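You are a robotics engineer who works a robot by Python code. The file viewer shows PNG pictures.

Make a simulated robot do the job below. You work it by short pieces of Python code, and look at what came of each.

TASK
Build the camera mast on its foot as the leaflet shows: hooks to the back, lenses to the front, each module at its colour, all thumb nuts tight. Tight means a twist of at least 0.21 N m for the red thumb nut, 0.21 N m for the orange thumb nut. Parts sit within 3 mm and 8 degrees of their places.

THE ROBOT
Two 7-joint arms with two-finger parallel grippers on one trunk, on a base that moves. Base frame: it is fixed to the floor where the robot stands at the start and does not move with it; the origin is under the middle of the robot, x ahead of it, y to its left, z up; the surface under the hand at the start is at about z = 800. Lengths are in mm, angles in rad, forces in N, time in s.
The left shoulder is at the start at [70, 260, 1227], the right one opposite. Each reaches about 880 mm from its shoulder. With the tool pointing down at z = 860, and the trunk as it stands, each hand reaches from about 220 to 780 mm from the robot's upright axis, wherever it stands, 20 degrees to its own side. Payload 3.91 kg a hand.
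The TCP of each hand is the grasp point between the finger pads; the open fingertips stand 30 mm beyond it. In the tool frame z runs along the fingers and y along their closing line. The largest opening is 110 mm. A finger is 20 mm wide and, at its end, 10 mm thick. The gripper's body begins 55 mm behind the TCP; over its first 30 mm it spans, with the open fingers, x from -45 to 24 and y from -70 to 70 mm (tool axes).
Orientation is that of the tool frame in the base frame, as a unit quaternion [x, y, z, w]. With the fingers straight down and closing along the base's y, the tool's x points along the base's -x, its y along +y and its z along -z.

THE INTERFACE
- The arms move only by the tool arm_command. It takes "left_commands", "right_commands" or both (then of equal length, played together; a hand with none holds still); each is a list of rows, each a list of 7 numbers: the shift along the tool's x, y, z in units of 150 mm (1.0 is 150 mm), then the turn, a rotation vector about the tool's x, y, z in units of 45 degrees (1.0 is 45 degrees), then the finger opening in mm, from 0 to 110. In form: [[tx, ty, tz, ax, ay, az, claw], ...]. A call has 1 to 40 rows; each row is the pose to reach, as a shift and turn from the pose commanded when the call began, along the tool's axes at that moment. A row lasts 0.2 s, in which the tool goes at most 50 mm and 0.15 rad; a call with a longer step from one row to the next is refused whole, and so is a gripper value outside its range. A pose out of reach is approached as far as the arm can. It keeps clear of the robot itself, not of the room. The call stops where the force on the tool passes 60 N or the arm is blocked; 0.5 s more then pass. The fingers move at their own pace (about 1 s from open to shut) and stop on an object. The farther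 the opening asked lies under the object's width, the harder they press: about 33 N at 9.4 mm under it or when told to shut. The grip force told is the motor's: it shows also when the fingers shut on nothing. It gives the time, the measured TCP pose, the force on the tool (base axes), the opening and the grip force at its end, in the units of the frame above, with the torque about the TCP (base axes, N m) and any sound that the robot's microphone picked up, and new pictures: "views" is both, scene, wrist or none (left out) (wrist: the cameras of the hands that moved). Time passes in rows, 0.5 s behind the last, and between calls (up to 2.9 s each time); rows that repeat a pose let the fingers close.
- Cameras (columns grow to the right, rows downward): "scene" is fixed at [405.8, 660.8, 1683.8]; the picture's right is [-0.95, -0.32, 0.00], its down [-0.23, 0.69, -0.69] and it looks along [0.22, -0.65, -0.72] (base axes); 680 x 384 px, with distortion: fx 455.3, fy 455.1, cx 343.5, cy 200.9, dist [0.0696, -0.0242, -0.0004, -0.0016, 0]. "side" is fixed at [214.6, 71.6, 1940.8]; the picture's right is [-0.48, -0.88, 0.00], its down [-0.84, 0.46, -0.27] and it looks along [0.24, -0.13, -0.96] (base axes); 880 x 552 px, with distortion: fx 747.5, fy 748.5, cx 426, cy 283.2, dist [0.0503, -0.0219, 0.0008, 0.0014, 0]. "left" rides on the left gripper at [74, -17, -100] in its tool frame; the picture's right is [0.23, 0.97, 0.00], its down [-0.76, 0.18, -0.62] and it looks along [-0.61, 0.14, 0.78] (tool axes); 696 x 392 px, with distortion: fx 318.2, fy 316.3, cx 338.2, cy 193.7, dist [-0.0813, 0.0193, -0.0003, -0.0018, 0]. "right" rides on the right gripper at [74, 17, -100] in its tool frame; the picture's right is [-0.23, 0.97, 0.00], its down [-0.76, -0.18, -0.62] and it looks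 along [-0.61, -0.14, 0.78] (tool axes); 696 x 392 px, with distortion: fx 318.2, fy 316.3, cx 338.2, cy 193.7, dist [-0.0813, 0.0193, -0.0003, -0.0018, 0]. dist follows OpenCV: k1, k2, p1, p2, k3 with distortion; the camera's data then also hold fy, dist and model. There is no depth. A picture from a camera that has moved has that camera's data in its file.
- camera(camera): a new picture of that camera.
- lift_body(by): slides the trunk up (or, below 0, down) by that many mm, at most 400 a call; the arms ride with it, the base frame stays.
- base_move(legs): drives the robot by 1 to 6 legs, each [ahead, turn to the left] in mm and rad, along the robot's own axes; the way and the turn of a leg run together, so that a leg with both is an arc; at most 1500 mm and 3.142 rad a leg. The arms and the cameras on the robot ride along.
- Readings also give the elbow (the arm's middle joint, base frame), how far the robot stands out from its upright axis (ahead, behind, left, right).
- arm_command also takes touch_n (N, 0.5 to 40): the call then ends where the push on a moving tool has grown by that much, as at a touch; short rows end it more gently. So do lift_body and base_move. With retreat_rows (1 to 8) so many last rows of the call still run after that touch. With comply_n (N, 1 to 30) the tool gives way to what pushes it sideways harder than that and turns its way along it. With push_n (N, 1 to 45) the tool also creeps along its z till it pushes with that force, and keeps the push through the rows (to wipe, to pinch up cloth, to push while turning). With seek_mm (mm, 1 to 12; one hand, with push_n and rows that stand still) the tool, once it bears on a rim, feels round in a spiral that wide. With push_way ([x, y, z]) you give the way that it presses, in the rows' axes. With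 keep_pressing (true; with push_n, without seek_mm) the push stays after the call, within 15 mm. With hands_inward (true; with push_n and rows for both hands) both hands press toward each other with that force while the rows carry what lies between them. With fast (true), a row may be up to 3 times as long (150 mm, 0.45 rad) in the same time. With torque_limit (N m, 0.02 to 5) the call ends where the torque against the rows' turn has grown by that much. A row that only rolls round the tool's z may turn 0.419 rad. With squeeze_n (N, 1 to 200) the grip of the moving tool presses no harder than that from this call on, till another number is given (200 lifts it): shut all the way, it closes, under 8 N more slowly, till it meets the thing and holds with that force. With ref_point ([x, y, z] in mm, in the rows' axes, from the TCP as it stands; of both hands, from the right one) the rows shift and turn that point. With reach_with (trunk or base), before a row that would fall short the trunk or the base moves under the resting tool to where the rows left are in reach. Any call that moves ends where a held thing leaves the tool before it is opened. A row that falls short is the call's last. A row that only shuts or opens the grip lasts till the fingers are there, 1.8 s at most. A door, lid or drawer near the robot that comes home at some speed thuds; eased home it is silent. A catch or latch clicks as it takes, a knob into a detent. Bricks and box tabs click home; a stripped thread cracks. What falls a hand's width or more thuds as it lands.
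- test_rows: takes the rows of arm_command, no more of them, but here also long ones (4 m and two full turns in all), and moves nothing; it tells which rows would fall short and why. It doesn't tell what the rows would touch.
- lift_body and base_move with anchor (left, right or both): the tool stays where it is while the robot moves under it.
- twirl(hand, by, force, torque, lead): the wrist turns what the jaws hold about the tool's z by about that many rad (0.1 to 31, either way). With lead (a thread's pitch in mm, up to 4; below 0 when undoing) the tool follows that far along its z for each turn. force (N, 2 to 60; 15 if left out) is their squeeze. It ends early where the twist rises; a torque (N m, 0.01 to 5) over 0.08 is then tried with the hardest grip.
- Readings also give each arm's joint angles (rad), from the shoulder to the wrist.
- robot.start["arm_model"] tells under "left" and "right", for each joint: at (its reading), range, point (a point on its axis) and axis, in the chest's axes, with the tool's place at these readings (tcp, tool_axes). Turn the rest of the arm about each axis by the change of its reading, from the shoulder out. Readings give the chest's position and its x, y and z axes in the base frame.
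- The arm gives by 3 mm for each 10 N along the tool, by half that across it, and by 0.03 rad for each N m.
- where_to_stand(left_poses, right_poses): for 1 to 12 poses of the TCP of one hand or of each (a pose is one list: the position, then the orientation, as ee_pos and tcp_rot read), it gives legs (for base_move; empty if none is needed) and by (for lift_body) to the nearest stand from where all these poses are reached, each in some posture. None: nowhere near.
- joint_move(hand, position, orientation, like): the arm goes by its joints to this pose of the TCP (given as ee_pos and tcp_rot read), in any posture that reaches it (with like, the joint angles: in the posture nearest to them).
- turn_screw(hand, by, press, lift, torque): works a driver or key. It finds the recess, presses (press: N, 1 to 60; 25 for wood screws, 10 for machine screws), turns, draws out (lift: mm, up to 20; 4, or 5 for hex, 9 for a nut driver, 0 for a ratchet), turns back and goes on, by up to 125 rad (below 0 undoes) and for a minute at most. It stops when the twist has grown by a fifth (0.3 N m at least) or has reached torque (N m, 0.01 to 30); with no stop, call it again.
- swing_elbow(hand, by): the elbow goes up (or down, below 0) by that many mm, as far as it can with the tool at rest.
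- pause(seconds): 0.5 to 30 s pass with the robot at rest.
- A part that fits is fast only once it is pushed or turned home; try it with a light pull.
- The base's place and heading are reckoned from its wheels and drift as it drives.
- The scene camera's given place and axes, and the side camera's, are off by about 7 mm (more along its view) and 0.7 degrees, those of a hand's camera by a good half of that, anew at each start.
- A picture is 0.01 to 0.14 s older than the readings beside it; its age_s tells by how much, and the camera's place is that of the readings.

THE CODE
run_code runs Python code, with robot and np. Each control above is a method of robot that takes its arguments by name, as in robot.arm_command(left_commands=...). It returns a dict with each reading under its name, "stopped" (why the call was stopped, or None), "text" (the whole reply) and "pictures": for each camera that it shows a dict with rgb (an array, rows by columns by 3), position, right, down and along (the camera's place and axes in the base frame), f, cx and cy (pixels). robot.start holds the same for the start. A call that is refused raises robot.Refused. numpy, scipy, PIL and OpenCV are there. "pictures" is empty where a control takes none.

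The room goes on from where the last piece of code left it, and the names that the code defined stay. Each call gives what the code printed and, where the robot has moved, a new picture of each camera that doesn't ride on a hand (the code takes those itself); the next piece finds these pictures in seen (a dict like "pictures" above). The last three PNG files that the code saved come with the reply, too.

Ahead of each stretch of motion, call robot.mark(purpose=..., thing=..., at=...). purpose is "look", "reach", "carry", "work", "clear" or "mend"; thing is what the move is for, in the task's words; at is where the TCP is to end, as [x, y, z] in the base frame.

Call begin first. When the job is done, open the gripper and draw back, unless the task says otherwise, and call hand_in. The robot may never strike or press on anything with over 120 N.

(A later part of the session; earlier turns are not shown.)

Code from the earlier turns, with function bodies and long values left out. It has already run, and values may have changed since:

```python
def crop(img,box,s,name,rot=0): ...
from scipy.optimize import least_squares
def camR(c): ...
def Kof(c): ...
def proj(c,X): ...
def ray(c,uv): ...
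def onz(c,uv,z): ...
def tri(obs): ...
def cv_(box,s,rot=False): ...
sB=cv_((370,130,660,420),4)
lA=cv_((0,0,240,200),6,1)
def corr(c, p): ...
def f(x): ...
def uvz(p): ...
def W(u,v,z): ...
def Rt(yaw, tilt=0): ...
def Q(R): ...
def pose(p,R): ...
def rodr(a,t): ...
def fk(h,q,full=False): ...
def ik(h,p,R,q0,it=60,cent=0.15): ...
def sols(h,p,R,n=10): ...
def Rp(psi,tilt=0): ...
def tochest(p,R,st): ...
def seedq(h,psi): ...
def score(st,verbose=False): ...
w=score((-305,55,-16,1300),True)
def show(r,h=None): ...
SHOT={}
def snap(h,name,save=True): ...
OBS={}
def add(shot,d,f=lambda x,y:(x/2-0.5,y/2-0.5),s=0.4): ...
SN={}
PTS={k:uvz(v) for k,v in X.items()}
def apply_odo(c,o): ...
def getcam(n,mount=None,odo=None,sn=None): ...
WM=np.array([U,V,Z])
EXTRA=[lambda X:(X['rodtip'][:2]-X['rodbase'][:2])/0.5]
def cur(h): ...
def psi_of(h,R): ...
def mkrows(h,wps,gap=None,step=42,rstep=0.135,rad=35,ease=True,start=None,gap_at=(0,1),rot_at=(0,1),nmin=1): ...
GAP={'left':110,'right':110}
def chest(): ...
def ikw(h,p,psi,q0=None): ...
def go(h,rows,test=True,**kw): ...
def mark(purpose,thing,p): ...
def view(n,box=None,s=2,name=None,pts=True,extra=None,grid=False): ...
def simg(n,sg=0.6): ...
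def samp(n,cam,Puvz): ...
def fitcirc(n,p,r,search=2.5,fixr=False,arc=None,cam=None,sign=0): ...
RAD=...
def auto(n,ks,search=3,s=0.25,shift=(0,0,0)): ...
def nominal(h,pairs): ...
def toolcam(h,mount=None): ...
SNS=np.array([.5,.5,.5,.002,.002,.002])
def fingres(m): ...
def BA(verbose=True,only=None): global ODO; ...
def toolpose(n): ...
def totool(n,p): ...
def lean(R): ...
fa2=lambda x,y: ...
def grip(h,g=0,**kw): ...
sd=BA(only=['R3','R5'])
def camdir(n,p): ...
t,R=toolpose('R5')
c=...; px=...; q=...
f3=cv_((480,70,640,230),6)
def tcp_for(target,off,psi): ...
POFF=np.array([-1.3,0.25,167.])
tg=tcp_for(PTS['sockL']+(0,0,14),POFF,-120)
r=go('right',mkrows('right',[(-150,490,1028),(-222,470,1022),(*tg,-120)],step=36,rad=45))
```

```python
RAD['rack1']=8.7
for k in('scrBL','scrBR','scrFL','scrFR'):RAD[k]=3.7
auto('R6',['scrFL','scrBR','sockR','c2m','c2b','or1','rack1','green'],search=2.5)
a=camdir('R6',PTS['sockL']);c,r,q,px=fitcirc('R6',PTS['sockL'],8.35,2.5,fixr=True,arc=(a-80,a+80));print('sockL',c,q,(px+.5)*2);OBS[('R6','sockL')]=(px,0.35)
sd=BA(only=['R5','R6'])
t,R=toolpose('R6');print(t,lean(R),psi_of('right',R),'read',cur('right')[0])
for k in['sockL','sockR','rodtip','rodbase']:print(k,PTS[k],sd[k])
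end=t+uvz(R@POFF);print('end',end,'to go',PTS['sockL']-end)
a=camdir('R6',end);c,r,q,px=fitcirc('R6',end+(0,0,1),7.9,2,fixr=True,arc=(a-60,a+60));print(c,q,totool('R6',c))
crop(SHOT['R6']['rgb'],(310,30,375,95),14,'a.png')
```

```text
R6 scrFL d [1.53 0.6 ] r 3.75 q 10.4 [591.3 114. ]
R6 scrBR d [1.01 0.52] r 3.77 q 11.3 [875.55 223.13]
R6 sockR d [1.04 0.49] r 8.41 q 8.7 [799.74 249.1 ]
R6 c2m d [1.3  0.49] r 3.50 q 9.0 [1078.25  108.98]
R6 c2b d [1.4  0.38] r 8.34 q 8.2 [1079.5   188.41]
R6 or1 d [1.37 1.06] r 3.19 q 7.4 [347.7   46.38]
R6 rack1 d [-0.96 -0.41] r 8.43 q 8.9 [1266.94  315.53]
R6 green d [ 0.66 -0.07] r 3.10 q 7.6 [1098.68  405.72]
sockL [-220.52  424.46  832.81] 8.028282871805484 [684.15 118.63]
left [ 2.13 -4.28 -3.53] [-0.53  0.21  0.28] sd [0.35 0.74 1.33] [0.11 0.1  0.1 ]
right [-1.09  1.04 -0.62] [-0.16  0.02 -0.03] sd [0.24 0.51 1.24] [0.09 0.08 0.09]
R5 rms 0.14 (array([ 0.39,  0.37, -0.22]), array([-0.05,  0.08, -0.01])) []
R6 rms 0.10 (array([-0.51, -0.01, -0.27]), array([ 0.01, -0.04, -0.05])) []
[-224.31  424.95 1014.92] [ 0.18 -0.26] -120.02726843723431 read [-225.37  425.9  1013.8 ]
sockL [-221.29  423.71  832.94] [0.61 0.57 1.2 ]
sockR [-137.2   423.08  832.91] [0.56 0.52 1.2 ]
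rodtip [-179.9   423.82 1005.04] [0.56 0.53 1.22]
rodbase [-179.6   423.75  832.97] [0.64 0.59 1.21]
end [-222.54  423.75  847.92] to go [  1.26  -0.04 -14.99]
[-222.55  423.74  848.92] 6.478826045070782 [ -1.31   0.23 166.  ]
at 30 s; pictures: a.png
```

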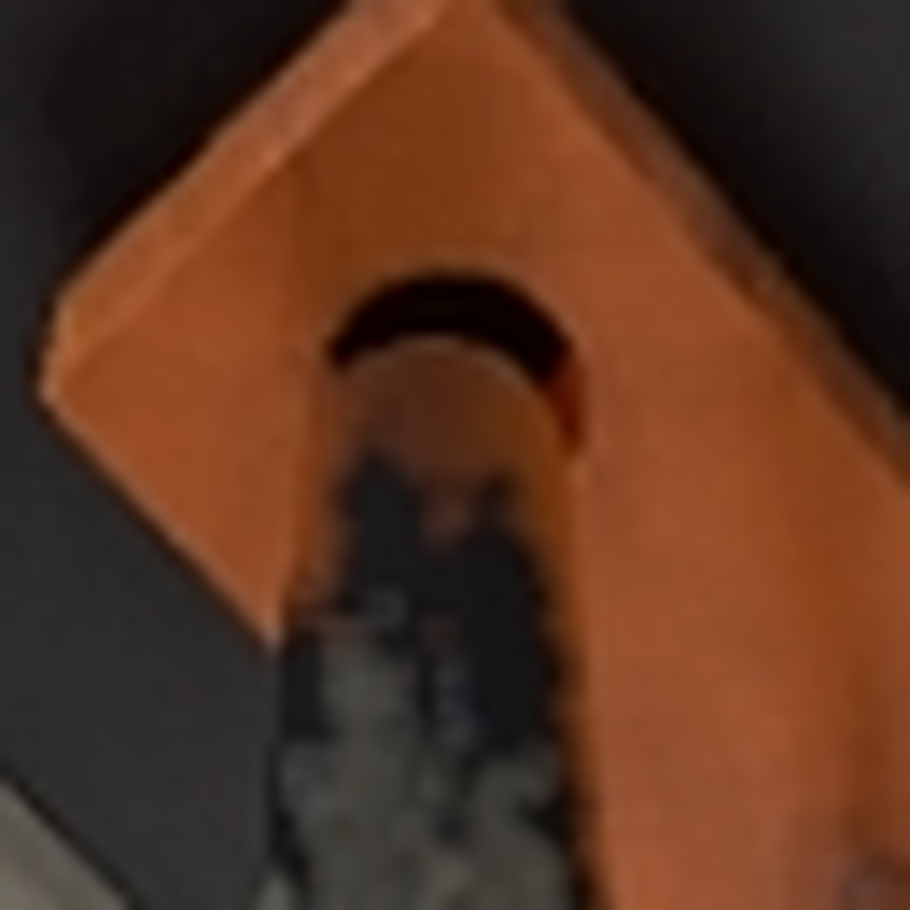

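```python
def relrows(h,ds,R=None,gap=None,rot=None):
    R=cur(h)[1] if R is None else R; g=GAP[h] if gap is None else gap
    rows=[]
    for i,d in enumerate(ds):
        rv=np.zeros(3) if rot is None else R.T@(np.radians(rot)@WM)*min(1,(i+1)/2)   # rot: about (u,v,z), deg
        rows.append([*map(float,R.T@(np.array(d,float)@WM)/150),*map(float,rv/(np.pi/4)),float(g[i] if hasattr(g,'__len__') else g)])
    return rows
def descend(dxy,zs): return [(dxy[0],dxy[1],-z) for z in zs]
mark('carry','first pole',t+(1.26,0,-40))
r=go('right',relrows('right',descend((1.26,-0.04),[3,7,11,14,17,21,26,31,35,38,41,44]),R),touch_n=6)
snap('right','R7',False);snap('left','L5',False);view('R7',(240,0,480,240),4,'a',pts=False);view('L5',(280,50,440,250),5,'b',pts=False)
```

```text
t=33.1 stopped=stopped in row 11 (right hand): the force on the tool changed by as much as was asked; the commanded pose now lies on the row's line, as far along as the tool got
 right: uvz=[-222.95  426.14  977.8 ] psi=-120.08 lean=[ 0.39 -0.26] F=[-0.58 -1.59 -0.1 ] tq=[0.19, 0.08, 0.03] gap=14.8 gf=33.0 q=[1.731, -0.173, -1.944, 1.82, -1.15, 0.061, -0.949]
 extra={"right joints allow a turn about the tool's z of": [4.014, -2.094], 'stopped in row 11 (right hand)': "the force on the tool changed by as much as was asked; the commanded pose now lies on the row's line, as far along as the tool got"}
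["right joints allow a turn about the tool's z of: [4.014, -2.094]", "stopped in row 11 (right hand): the force on the tool changed by as much as was asked; the commanded pose now lies on the row's line, as far along as the tool got"]
at 33 s; pictures: scene, side, a.png, b.png
```

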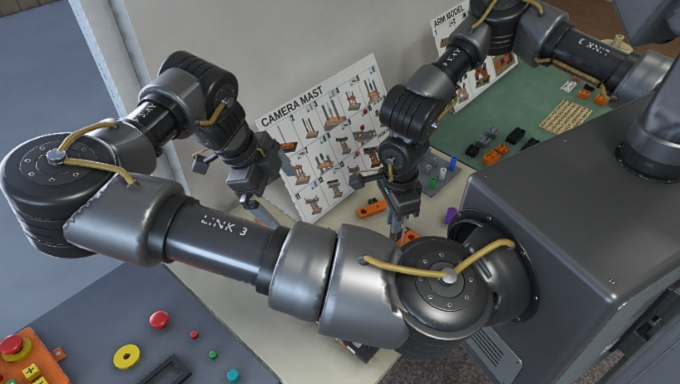

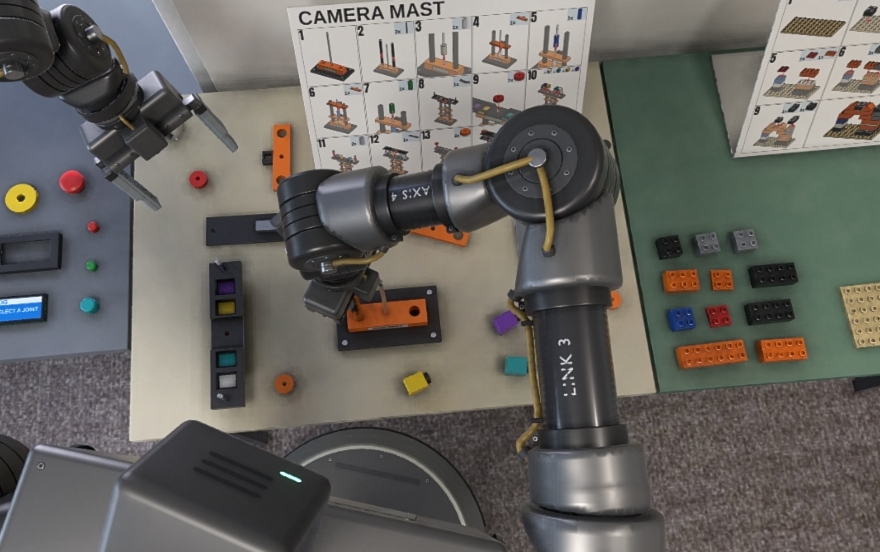

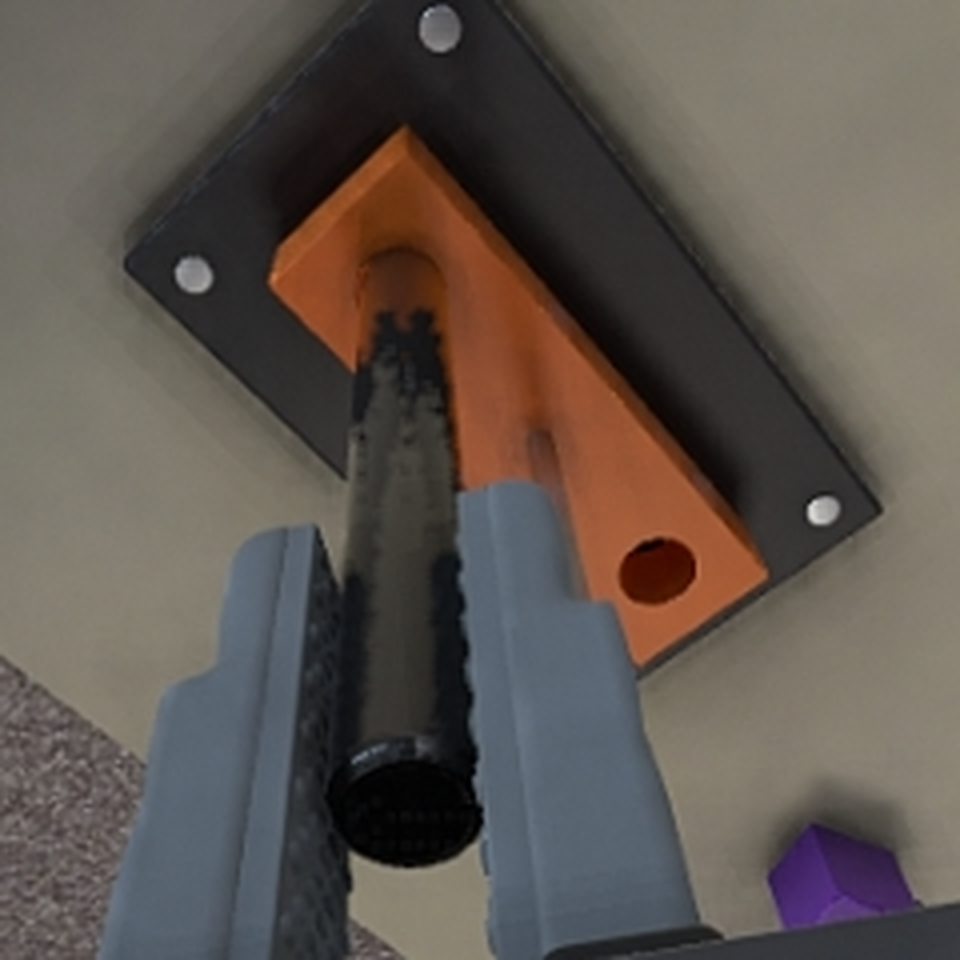

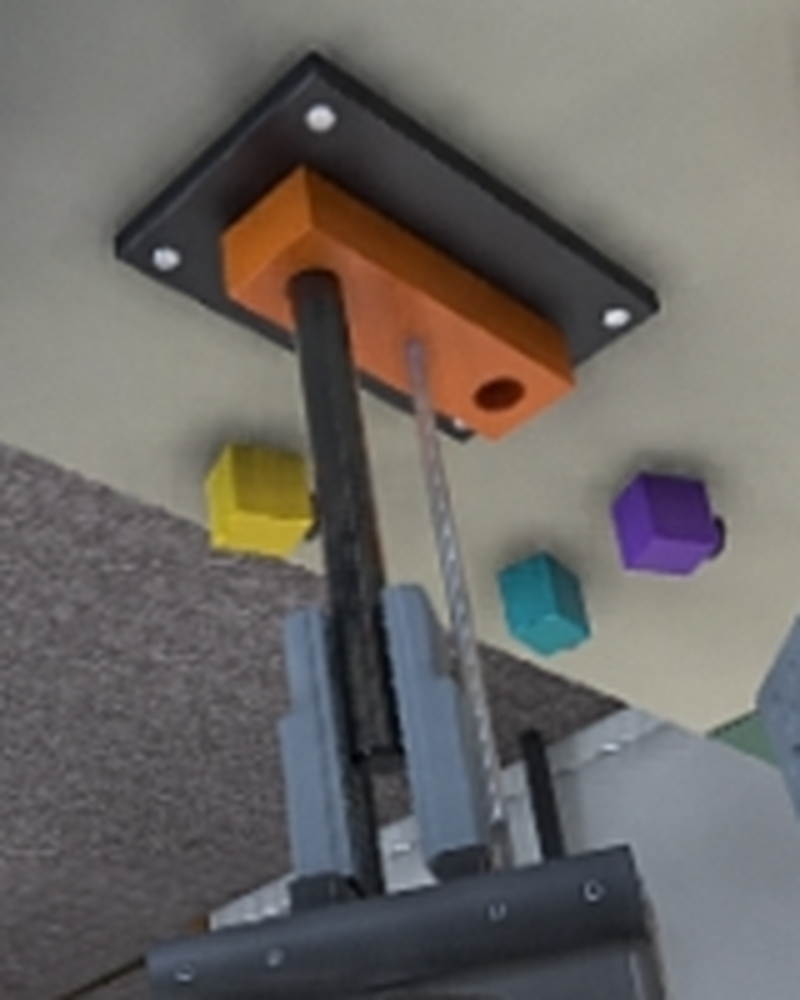

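```python
def locate(n,verbose=True):
    ks=[k for s,k in OBS if s==n];Xs=np.array([PTS[k] for k in ks])@WM;uv=np.array([OBS[(n,k)][0] for k in ks]);sg=np.array([OBS[(n,k)][1] for k in ks])[:,None]
    f=lambda e:np.r_[((proj(getcam(n,sn={n:e}),Xs)-uv)/sg).ravel(),e/SNS]
    s=least_squares(f,np.zeros(6),loss='soft_l1',f_scale=1.5,x_scale=SNS);SN[n]=s.x
    t,R=toolpose(n)
    if verbose: print(n,'res',np.round(proj(getcam(n),Xs)-uv,1).tolist(),'tool',t,lean(R),round(psi_of(SHOT[n]['hand'],R),2))
    return t,R
auto('R7',['scrFL','scrBL','scrBR','sockR','c2m','c2b','or1'],search=2.5)
t,R=locate('R7')
print('pole top',t+uvz(R@np.array([-1.63,0.03,-10.2])))
p2=PTS['pole2'];print(p2)
def openrow(g): return [[0,0,0,0,0,0,float(g)]]
mark('clear','first pole',(t[0],t[1],1060))
rows=openrow(30)+mkrows('right',[(t[0],t[1],1062),(p2[0],p2[1],1062),(p2[0],p2[1],975,-120)],gap=(30,40),start=(t,R),step=40,rad=35)
mark('reach','second pole',(p2[0],p2[1],975))
r=go('right',rows)
snap('right','R8',False);view('R8')
```

```text
R7 scrFL d [1.02 0.42] r 3.77 q 10.3 [576.84 137.63]
R7 scrBL d [1.15 0.72] r 3.94 q 9.7 [699.98  14.42]
R7 scrBR d [1.94 0.93] r 3.70 q 11.2 [891.52 255.29]
R7 sockR d [1.81 0.65] r 8.52 q 8.7 [808.8  286.05]
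R7 c2m d [2.14 1.55] r 3.55 q 9.0 [1117.39  132.31]
R7 c2b d [2.33 1.24] r 8.40 q 8.3 [1114.61  217.87]
R7 or1 d [0.46 0.35] r 3.19 q 7.5 [303.04  63.85]
R7 res [[0.1, -0.1], [-0.0, -0.2], [-0.2, 0.1], [-0.2, -0.0], [-0.1, 0.0], [0.1, -0.0], [0.2, 0.1]] tool [-223.03  425.92  977.8 ] [ 0.27 -0.24] -120.0
pole top [-221.65  425.17  988.01]
[147.04 595.4  985.31]
t=37.9 stopped=None
 right: uvz=[148.79 595.06 975.5 ] psi=-120.30 lean=[-0.15  0.17] F=[ 0.43 -0.68 -0.1 ] tq=[0.04, 0.01, 0.01] gap=39.8 gf=0.1 q=[1.688, 0.267, -2.201, 0.976, -1.108, 0.422, -2.143]
 extra={"right joints allow a turn about the tool's z of": [5.411, -1.047]}
["right joints allow a turn about the tool's z of: [5.411, -1.047]"]
at 38 s; pictures: scene, side, R8.png
```

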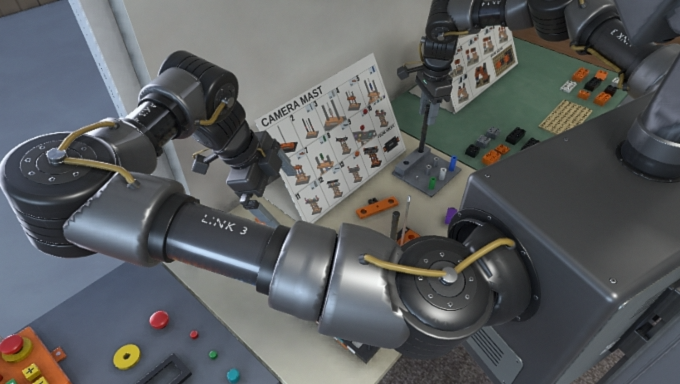

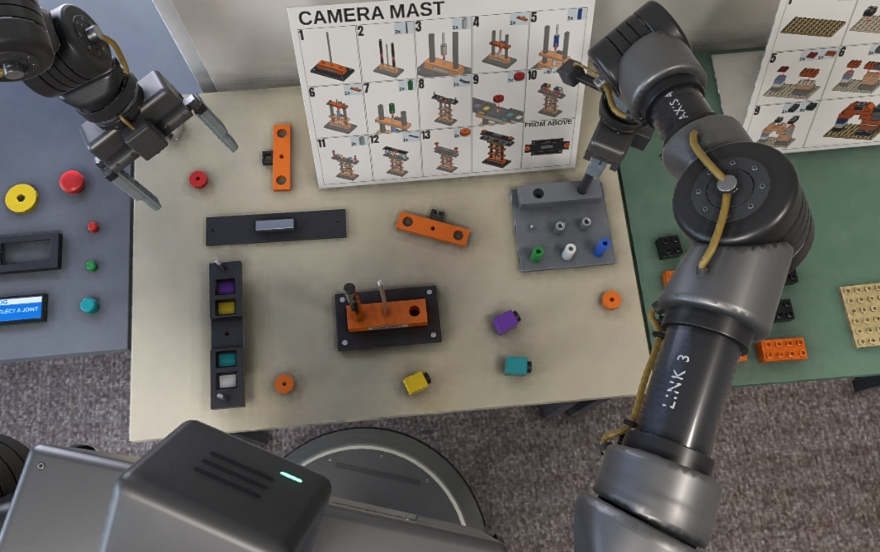

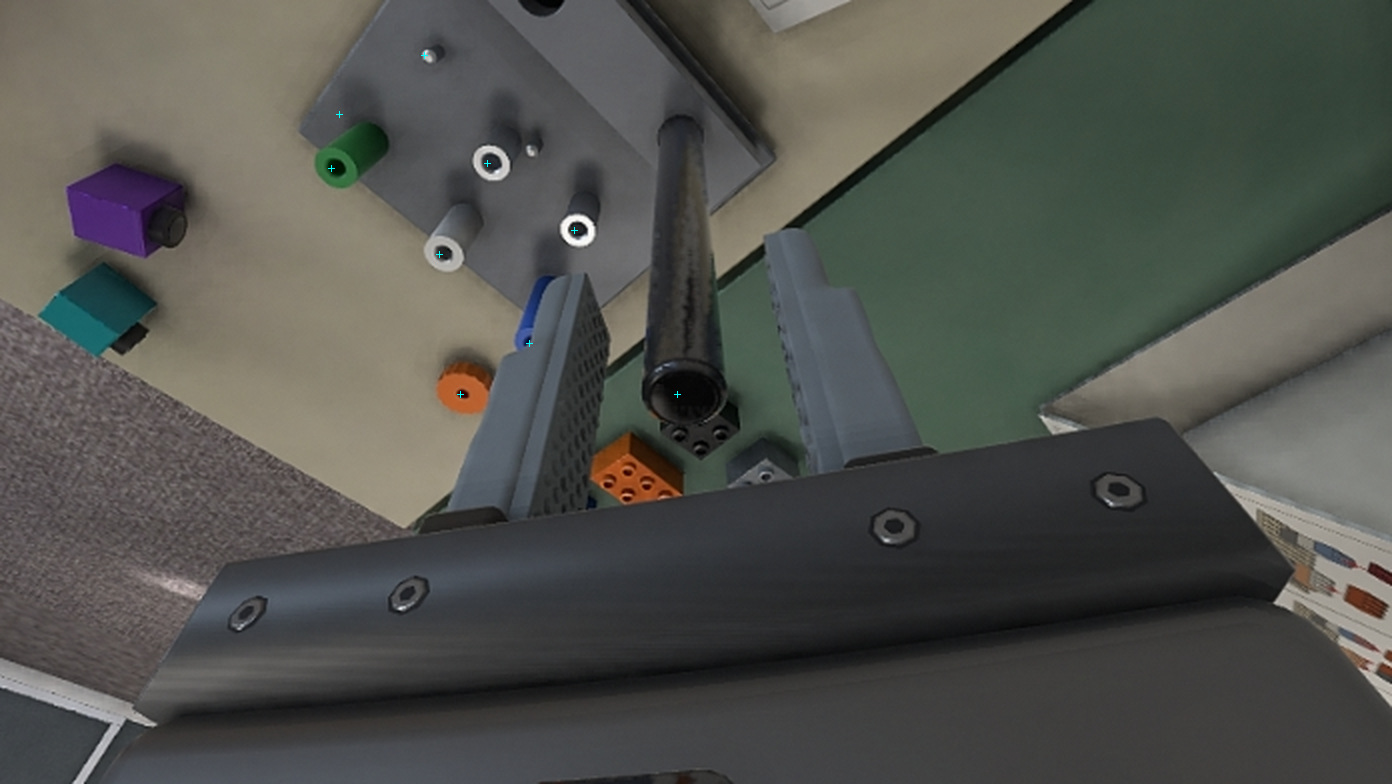

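```python
auto('R8',['green','white','grey1','grey2','or2'],search=2.5)
c,r_,q,px=fitcirc('R8',PTS['pole2']+(1,1,0),6.6,2);print(c,r_,q);OBS[('R8','pole2')]=(px,0.5)
sd=BA(only=['R7','R8']);t,R=toolpose('R8');print(t,lean(R),totool('R8',PTS['pole2']))
for k in['green','white','blue','grey1','grey2','or2','pole2']:print(k,PTS[k])
POFF=np.array([0,0,167.])
tg=tcp_for(PTS['sockR']+(0,0,14),POFF,-120)+(1.2,-0.9,0)
r=grip('right',0)
mark('carry','second pole',tg)
r=go('right',mkrows('right',[(t[0],t[1],1002),(t[0],t[1],1036),(-60,470,1030),(tg[0]+25,tg[1]+8,1022),(*tg,-120)],start=(t,R),step=34,rad=22))
snap('right','R9',False);snap('left','L6',False);view('R9');view('L6',(280,50,440,250),5,'b',pts=False)
```

```text
R8 green d [1.13 1.59] r 3.45 q 8.1 [336.39 167.53]
R8 white d [0.91 1.8 ] r 3.39 q 10.8 [443.93 253.08]
R8 grey1 d [0.83 1.38] r 3.79 q 11.9 [491.23 162.46]
R8 grey2 d [0.65 1.23] r 3.82 q 13.4 [577.65 230.01]
R8 or2 d [0.87 1.5 ] r 2.93 q 9.3 [462.96 394.07]
[148.73 595.98 985.31] 6.586930834687054 4.679317843225248
left [ 2.11 -4.23 -3.68] [-0.55  0.22  0.27] sd [0.35 0.75 1.29] [0.11 0.1  0.1 ]
right [-1.08  0.94 -0.65] [-0.19  0.02 -0.05] sd [0.23 0.51 1.21] [0.09 0.07 0.08]
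R7 rms 0.07 (array([-0.36, -0.47,  0.78]), array([ 0.05, -0.08, -0.06])) []
R8 rms 0.22 (array([-0.92, -0.28,  0.05]), array([-0.1 , -0.07, -0.07])) []
[147.85 594.93 975.24] [-0.13  0.03] [  0.8    0.38 -10.43]
green [ 61.33 496.74 841.37]
white [111.11 496.36 841.94]
blue [161.01 495.82 853.62]
grey1 [102.39 537.26 833.68]
grey2 [144.29 540.06 833.73]
or2 [167.76 415.73 814.59]
pole2 [147.38 595.66 985.68]
t=38.5 stopped=None
 right: uvz=[148.43 595.12 975.2 ] psi=-120.44 lean=[0.11 0.56] F=[-1.02  0.3  -0.3 ] tq=[0.0, 0.01, -0.01] gap=14.8 gf=33.0 q=[1.689, 0.271, -2.197, 0.99, -1.107, 0.407, -2.135]
 extra={'left_mean force': [-0.23, -0.03, -0.12], 'right_mean force': [-0.33, -0.23, 0.22], "right joints allow a turn about the tool's z of": [5.411, -1.047]}
["right joints allow a turn about the tool's z of: [5.411, -1.047]"]
t=41.6 stopped=None
 right: uvz=[-134.76  421.66 1013.1 ] psi=-119.93 lean=[0.02 0.49] F=[0.  0.  0.1] tq=[0.02, 0.07, 0.01] gap=14.7 gf=33.0 q=[1.789, 0.082, -1.904, 2.016, -1.196, 0.058, -1.016]
 extra={"right joints allow a turn about the tool's z of": [4.014, -1.92]}
["right joints allow a turn about the tool's z of: [4.014, -1.92]"]
at 42 s; pictures: scene, side, R9.png, b.png
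```

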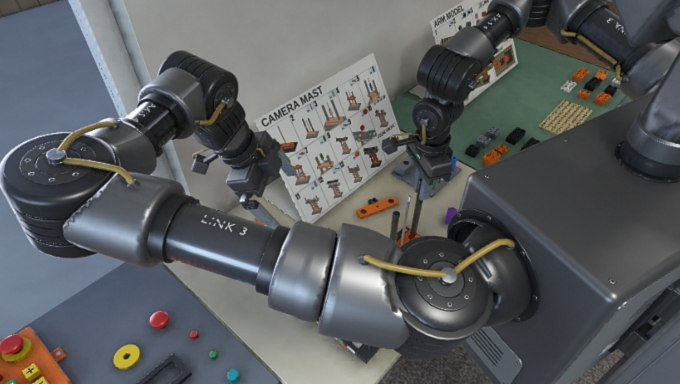

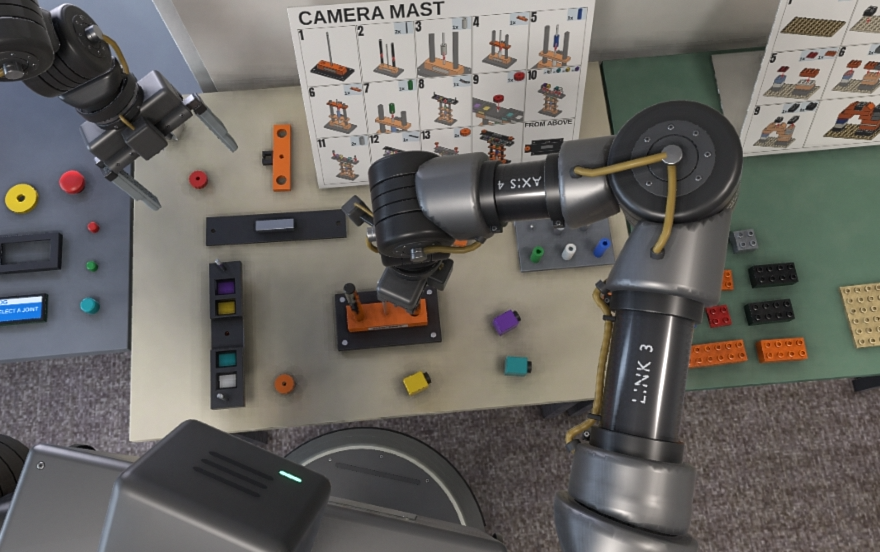

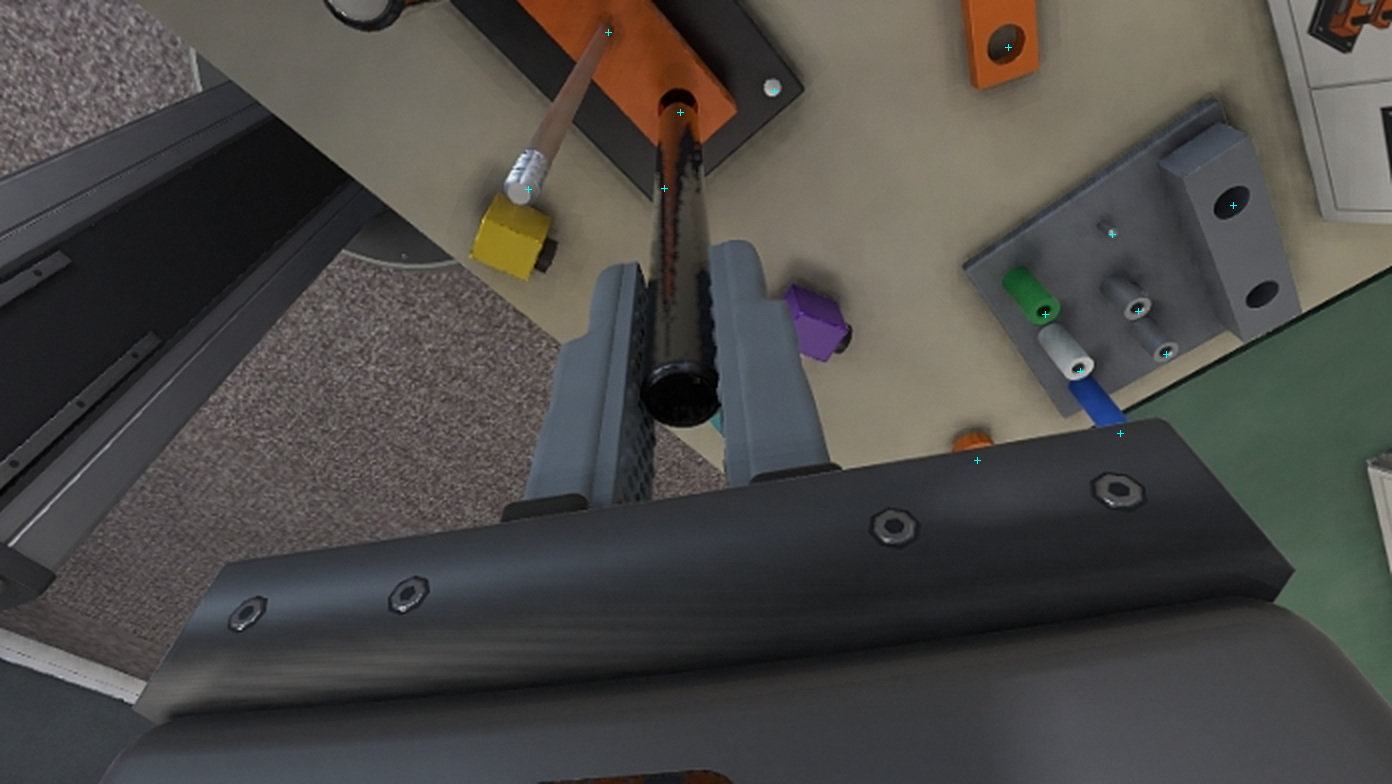

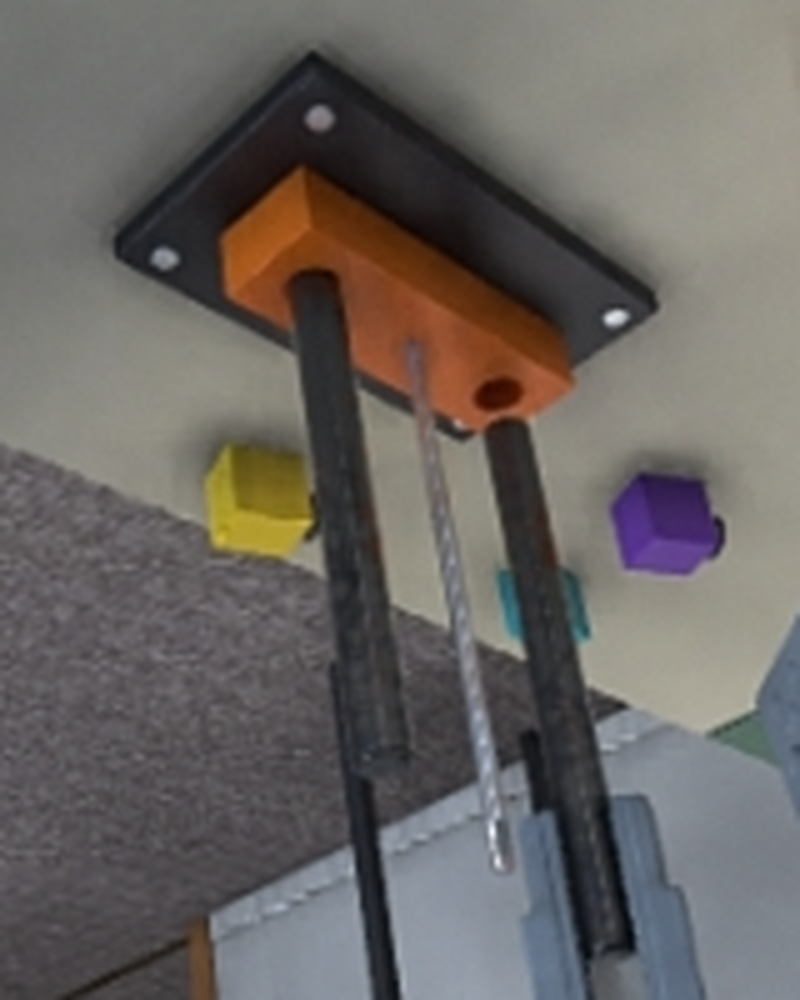

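```python
auto('R9',['scrBR','c2b','rack1','green','white','grey1'],search=2.5)
a=camdir('R9',PTS['sockR']);c,r_,q,px=fitcirc('R9',PTS['sockR'],8.35,2.5,fixr=True,arc=(a-80,a+80));print('sockR',c,q,(px+.5)*2);OBS[('R9','sockR')]=(px,0.35)
t,R=locate('R9')
end=t+uvz(R@POFF)
a=camdir('R9',end);c,r_,q,px=fitcirc('R9',end+(0,0,1),7.9,2,fixr=True,arc=(a-60,a+60));print('end',c,q,totool('R9',c),'to go',PTS['sockR']-c)
c2,r_,q,px=fitcirc('R9',t+(0,0,10.4),6.6,2);print('top',c2,r_,totool('R9',c2))
crop(SHOT['R9']['rgb'],(235,55,295,115),14,'a.png');crop(SHOT['R9']['rgb'],(310,25,375,90),14,'b.png')
```

```text
R9 scrBR d [-1.89  0.13] r 3.71 q 11.0 [772.3   87.83]
R9 c2b d [-1.84 -0.24] r 8.29 q 8.0 [1005.99   44.7 ]
R9 rack1 d [-2.52 -0.52] r 8.54 q 8.7 [1231.33  202.96]
R9 green d [-2.71 -0.15] r 3.21 q 7.6 [1043.65  310.97]
R9 white d [-3.33 -0.3 ] r 3.18 q 11.0 [1078.15  367.98]
R9 grey1 d [-3.03 -0.18] r 3.21 q 9.4 [1136.83  307.74]
sockR [-138.73  423.65  833.19] 8.154566911081801 [678.1  109.02]
R9 res [[0.0, 0.1], [0.1, -0.2], [-0.1, -0.1], [0.0, 0.0], [0.2, 0.1], [-0.1, 0.2], [0.1, 0.2]] tool [-135.02  421.06 1012.66] [0.22 0.41] -119.85
end [-135.5   422.24  846.67] 6.248315920071307 [  0.97  -0.57 166.  ] to go [ -1.35   1.19 -13.48]
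top [-135.01  420.55 1023.06] 6.802933732372994 [ -0.26  -0.35 -10.4 ]
at 42 s; pictures: a.png, b.png
```

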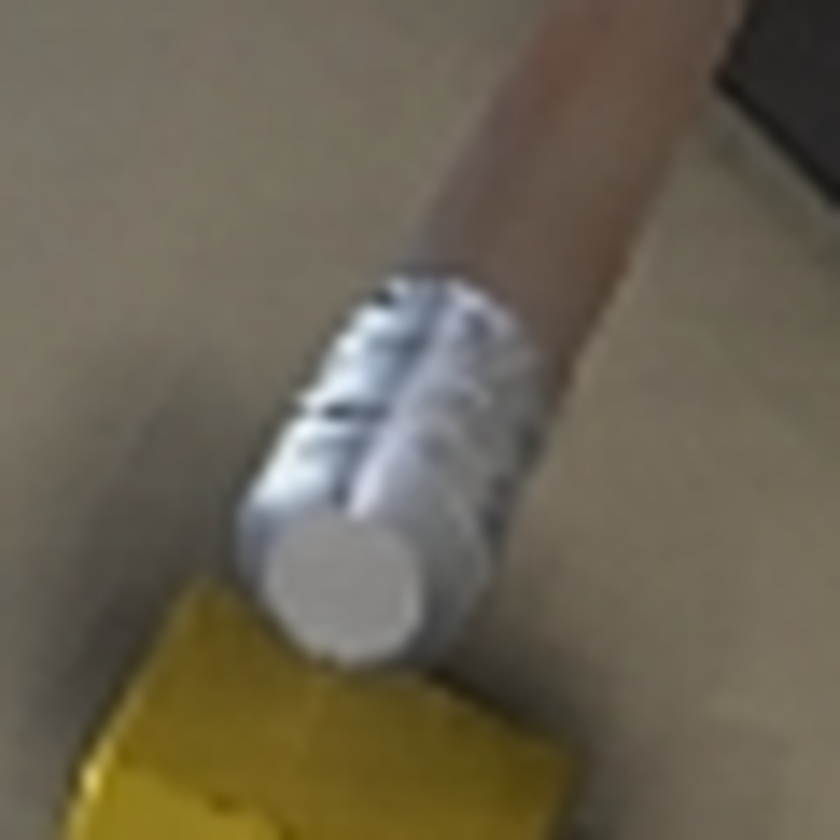

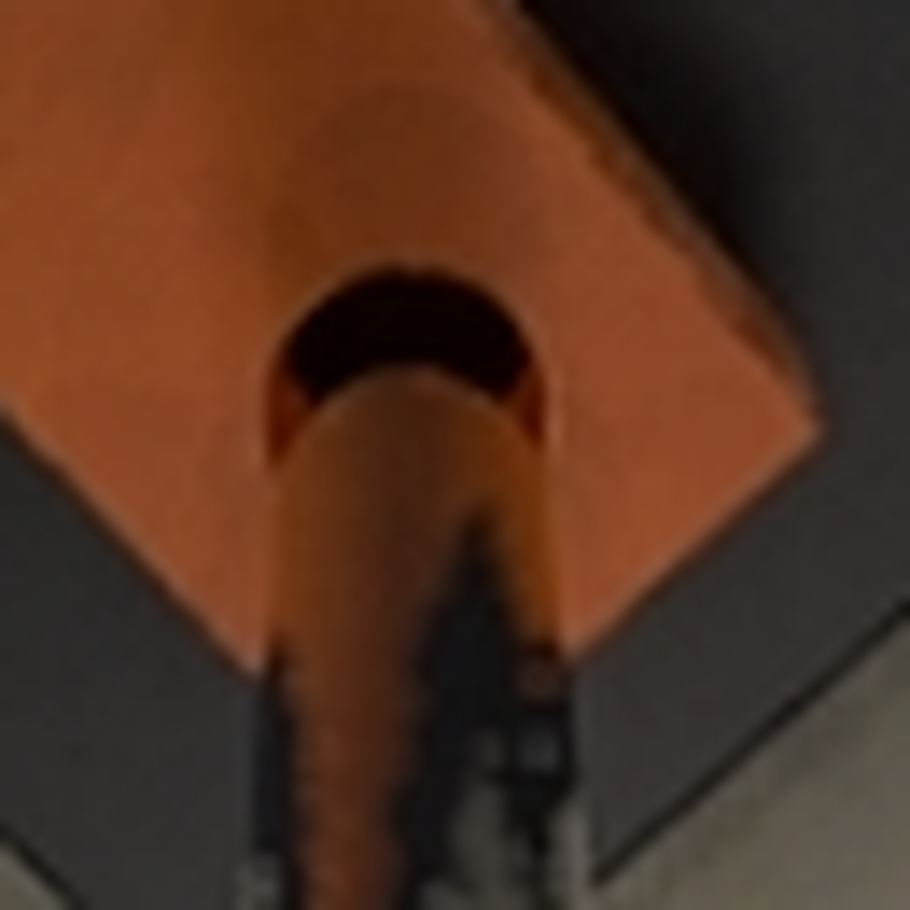

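```python
c,r_,q,px=fitcirc('R9',PTS['rodtip']+(-.5,-.7,0),1.85,1.5);print(c,r_,q,(px+.5-(235,55))*14)
OBS[('R9','rodtop')]=(np.array(cv_((235,55,295,115),14)(345,588)),0.2)
mark('carry','second pole',t+(-1.8,2.8,-37))
r=go('right',relrows('right',descend((-1.8,2.75),[2,6,10,13,16,20,25,30,33,35,37,39,41]),R,rot=(-0.53,-0.15,0)),touch_n=6)
snap('right','R10',False);snap('left','L7',False);view('R10',(160,0,480,240),4,'a',pts=False);view('L7',(280,50,440,250),5,'b',pts=False)
```

```text
[-179.22  422.15 1005.24] 2.040530329959793 6.869896089948419 [342.89 583.94]
t=44.6 stopped=stopped in row 13 (right hand): the force on the tool changed by as much as was asked; the commanded pose now lies on the row's line, as far along as the tool got
 right: uvz=[-136.36  423.67  976.6 ] psi=-119.93 lean=[ 0.32 -0.18] F=[0.41 0.3  0.8 ] tq=[0.04, -0.13, 0.01] gap=14.7 gf=33.2 q=[1.714, 0.056, -1.95, 1.953, -1.182, 0.003, -1.056]
 extra={"right joints allow a turn about the tool's z of": [4.014, -1.92], 'stopped in row 13 (right hand)': "the force on the tool changed by as much as was asked; the commanded pose now lies on the row's line, as far along as the tool got"}
["right joints allow a turn about the tool's z of: [4.014, -1.92]", "stopped in row 13 (right hand): the force on the tool changed by as much as was asked; the commanded pose now lies on the row's line, as far along as the tool got"]
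at 45 s; pictures: scene, side, a.png, b.png
```

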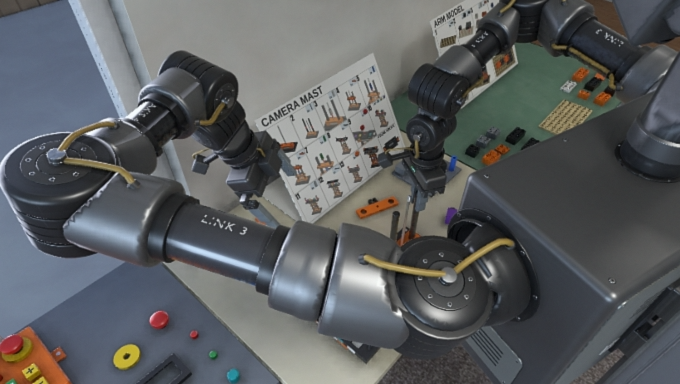

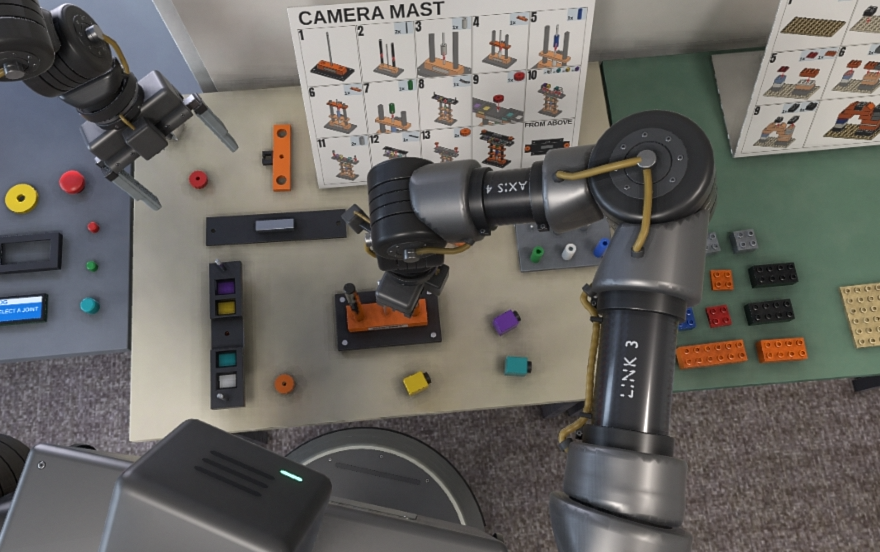

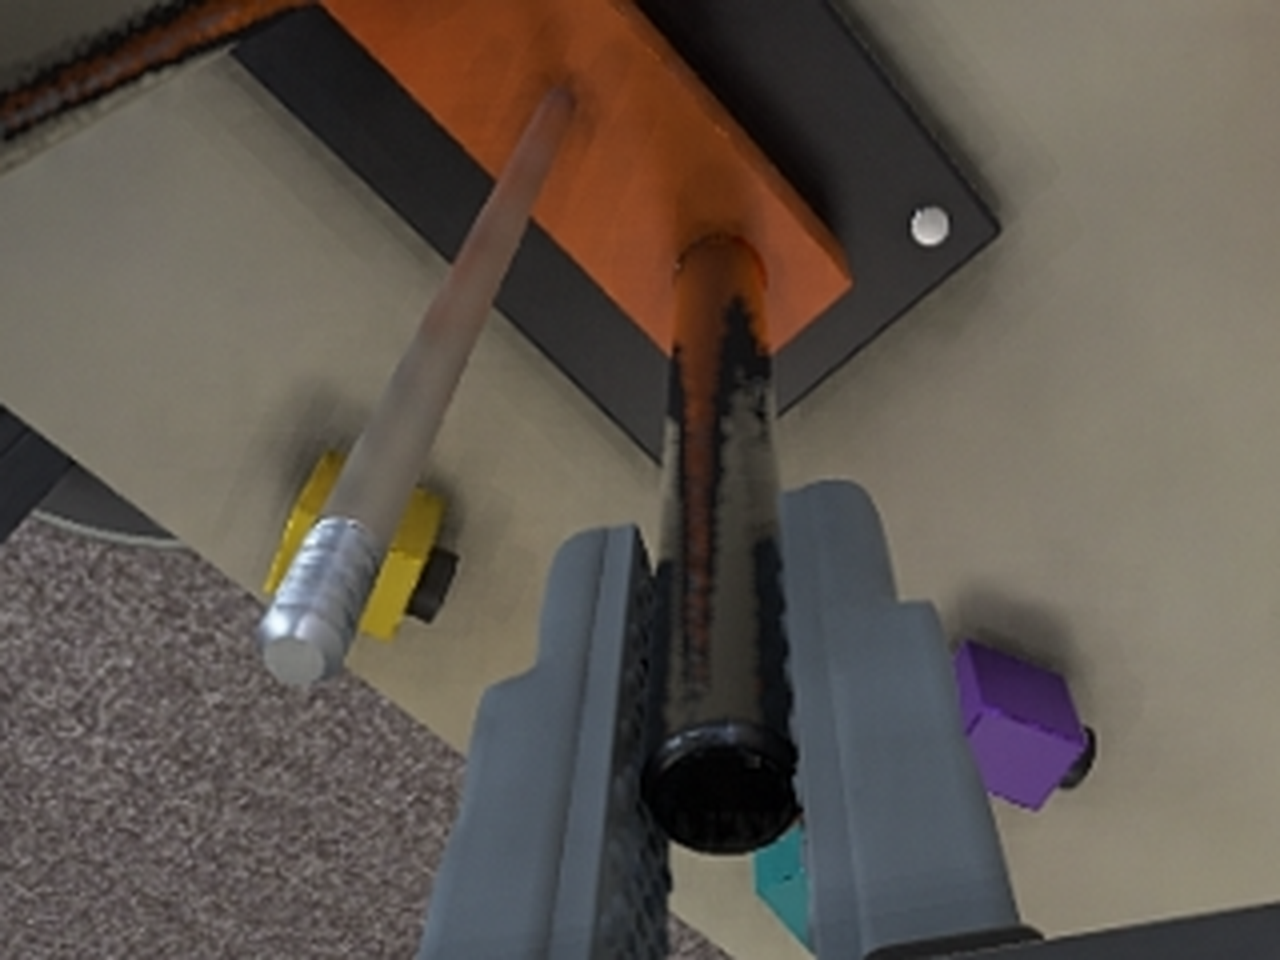

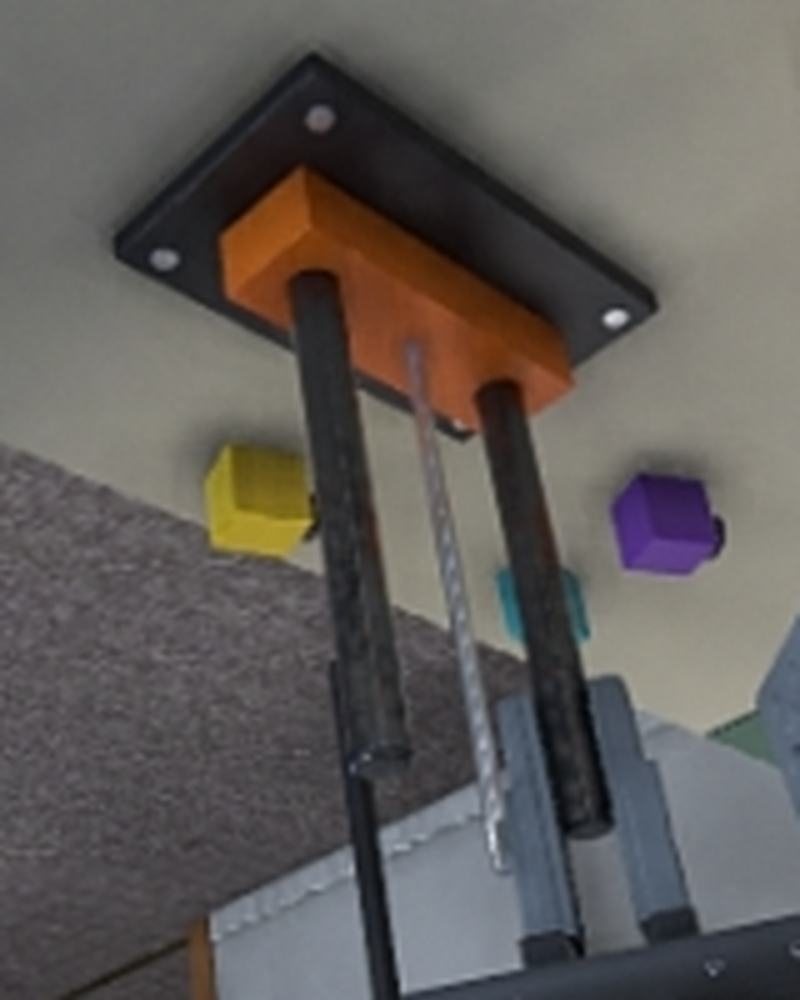

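```python
auto('R10',['scrBR','c2b','rack1','green','grey1'],search=2.5)
OBS[('R10','rodtop')]=(np.array(cv_((160,0,480,240),4)(296,660)),0.3)
t,R=locate('R10')
c,r_,q,px=fitcirc('R10',(-179.3,422.4,1005),1.9,1.2);print(c,r_,q,(px+.5-(160,0))*4);OBS[('R10','rodtop')]=(px,0.2)
OBS[('L2','rodtop')]=(np.array(cv_((280,50,440,250),5)(502,868)),0.5)
PTS['rodtop']=np.array([-179.3,422.4,1005.]);EXTRA.append(lambda X:(X['rodtop']-X['rodtip'])/[.7,.7,2])
sd=BA(only=['R9','R10','L2']);print('rodtop',PTS['rodtop'],sd['rodtop'],PTS['sockL'],PTS['sockR'])
t,R=toolpose('R10');w=PTS['white'];print(t,lean(R),w)
mark('reach','white spacer',(w[0],w[1],860))
rows=openrow(30)+mkrows('right',[(t[0],t[1],1040),(-60,440,1040),(w[0]-10,w[1]-3,940),(w[0]-.5,w[1]+.3,905),(w[0]-.5,w[1]+.3,860,-120)],gap=(30,30),start=(t,R),step=38,rad=30)
r=go('right',rows)
snap('right','R11',False);view('R11')
```

```text
R10 scrBR d [-0.3  -1.11] r 3.71 q 11.4 [785.03 113.23]
R10 c2b d [-0.35 -1.33] r 8.35 q 8.1 [1045.53   66.69]
R10 rack1 d [-0.72 -1.21] r 8.52 q 8.8 [1286.74  239.5 ]
R10 green d [-0.83 -1.31] r 3.29 q 7.6 [1076.67  354.67]
R10 grey1 d [-1.14 -0.88] r 3.20 q 9.3 [1177.08  349.17]
Traceback (most recent call last):
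  File "code35", line 4, in <module>
    t,R=locate('R10')
        ~~~~~~^^^^^^^
  File "code31", line 3, in locate
    ks=[k for s,k in OBS if s==n];Xs=np.array([PTS[k] for k in ks])@WM;uv=np.array([OBS[(n,k)][0] for k in ks]);sg=np.array([OBS[(n,k)][1] for k in ks])[:,None]
                                               ~~~^^^
KeyError: 'rodtop'
at 45 s; pictures: none, as the robot has not moved
```

```python
PTS['rodtop']=np.array([-179.3,422.4,1005.]);EXTRA.append(lambda X:(X['rodtop']-X['rodtip'])/[.7,.7,2])
t,R=locate('R10')
c,r_,q,px=fitcirc('R10',(-179.3,422.4,1005),1.9,1.2);print(c,r_,q,(px+.5-(160,0))*4)
if np.abs((px+.5-(160,0))*4-(296,660)).max()<5: OBS[('R10','rodtop')]=(px,0.2)
OBS[('L2','rodtop')]=(np.array(cv_((280,50,440,250),5)(502,868)),0.5)
sd=BA(only=['R9','R10','L2']);print('rodtop',PTS['rodtop'],sd['rodtop'],PTS['sockL'],PTS['sockR'])
t,R=toolpose('R10');w=PTS['white'];print(t,lean(R),w)
mark('reach','white spacer',(w[0],w[1],860))
rows=openrow(30)+mkrows('right',[(t[0],t[1],1040),(-60,440,1040),(w[0]-10,w[1]-3,940),(w[0]-.5,w[1]+.3,905),(w[0]-.5,w[1]+.3,860,-120)],gap=(30,30),start=(t,R),step=38,rad=30)
r=go('right',rows)
snap('right','R11',False);view('R11')
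```

```text
R10 res [[-0.3, 0.4], [0.2, -0.2], [0.0, -0.1], [0.3, 0.1], [-0.2, 0.3], [0.0, -0.2]] tool [-137.8   424.23  975.45] [ 0.74 -0.36] -119.9
[-179.34  422.18 1005.  ] 2.0424696880072597 5.706058800904052 [293.88 660.69]
left [ 2.12 -4.15 -4.11] [-0.55  0.22  0.27] sd [0.34 0.75 1.27] [0.11 0.09 0.09]
right [-1.14  0.9  -1.1 ] [-0.23  0.04 -0.04] sd [0.22 0.5  1.18] [0.08 0.07 0.08]
R9 rms 0.06 (array([0.28, 0.82, 0.13]), array([-0.11,  0.08,  0.02])) []
R10 rms 0.10 (array([ 0.25, -0.65, -0.24]), array([-0.01,  0.06,  0.09])) []
L2 rms 0.15 (array([ 0.07,  0.03, -0.11]), array([0.01, 0.03, 0.02])) []
rodtop [-179.63  423.36 1008.85] [0.53 0.59 1.25] [-221.3   423.89  833.43] [-137.15  423.31  833.4 ]
[-137.44  423.41  976.17] [ 0.48 -0.25] [110.95 496.22 841.94]
t=48.5 stopped=None
 right: uvz=[109.83 496.82 860.2 ] psi=-119.93 lean=[-0.33 -0.15] F=[ 0.14  0.17 -0.5 ] tq=[-0.01, 0.01, -0.02] gap=29.9 gf=0.1 q=[1.527, 0.436, -2.152, 1.426, -0.969, 0.049, -1.911]
 extra={"right joints allow a turn about the tool's z of": [5.061, -1.222]}
["right joints allow a turn about the tool's z of: [5.061, -1.222]"]
at 49 s; pictures: scene, side, R11.png
```

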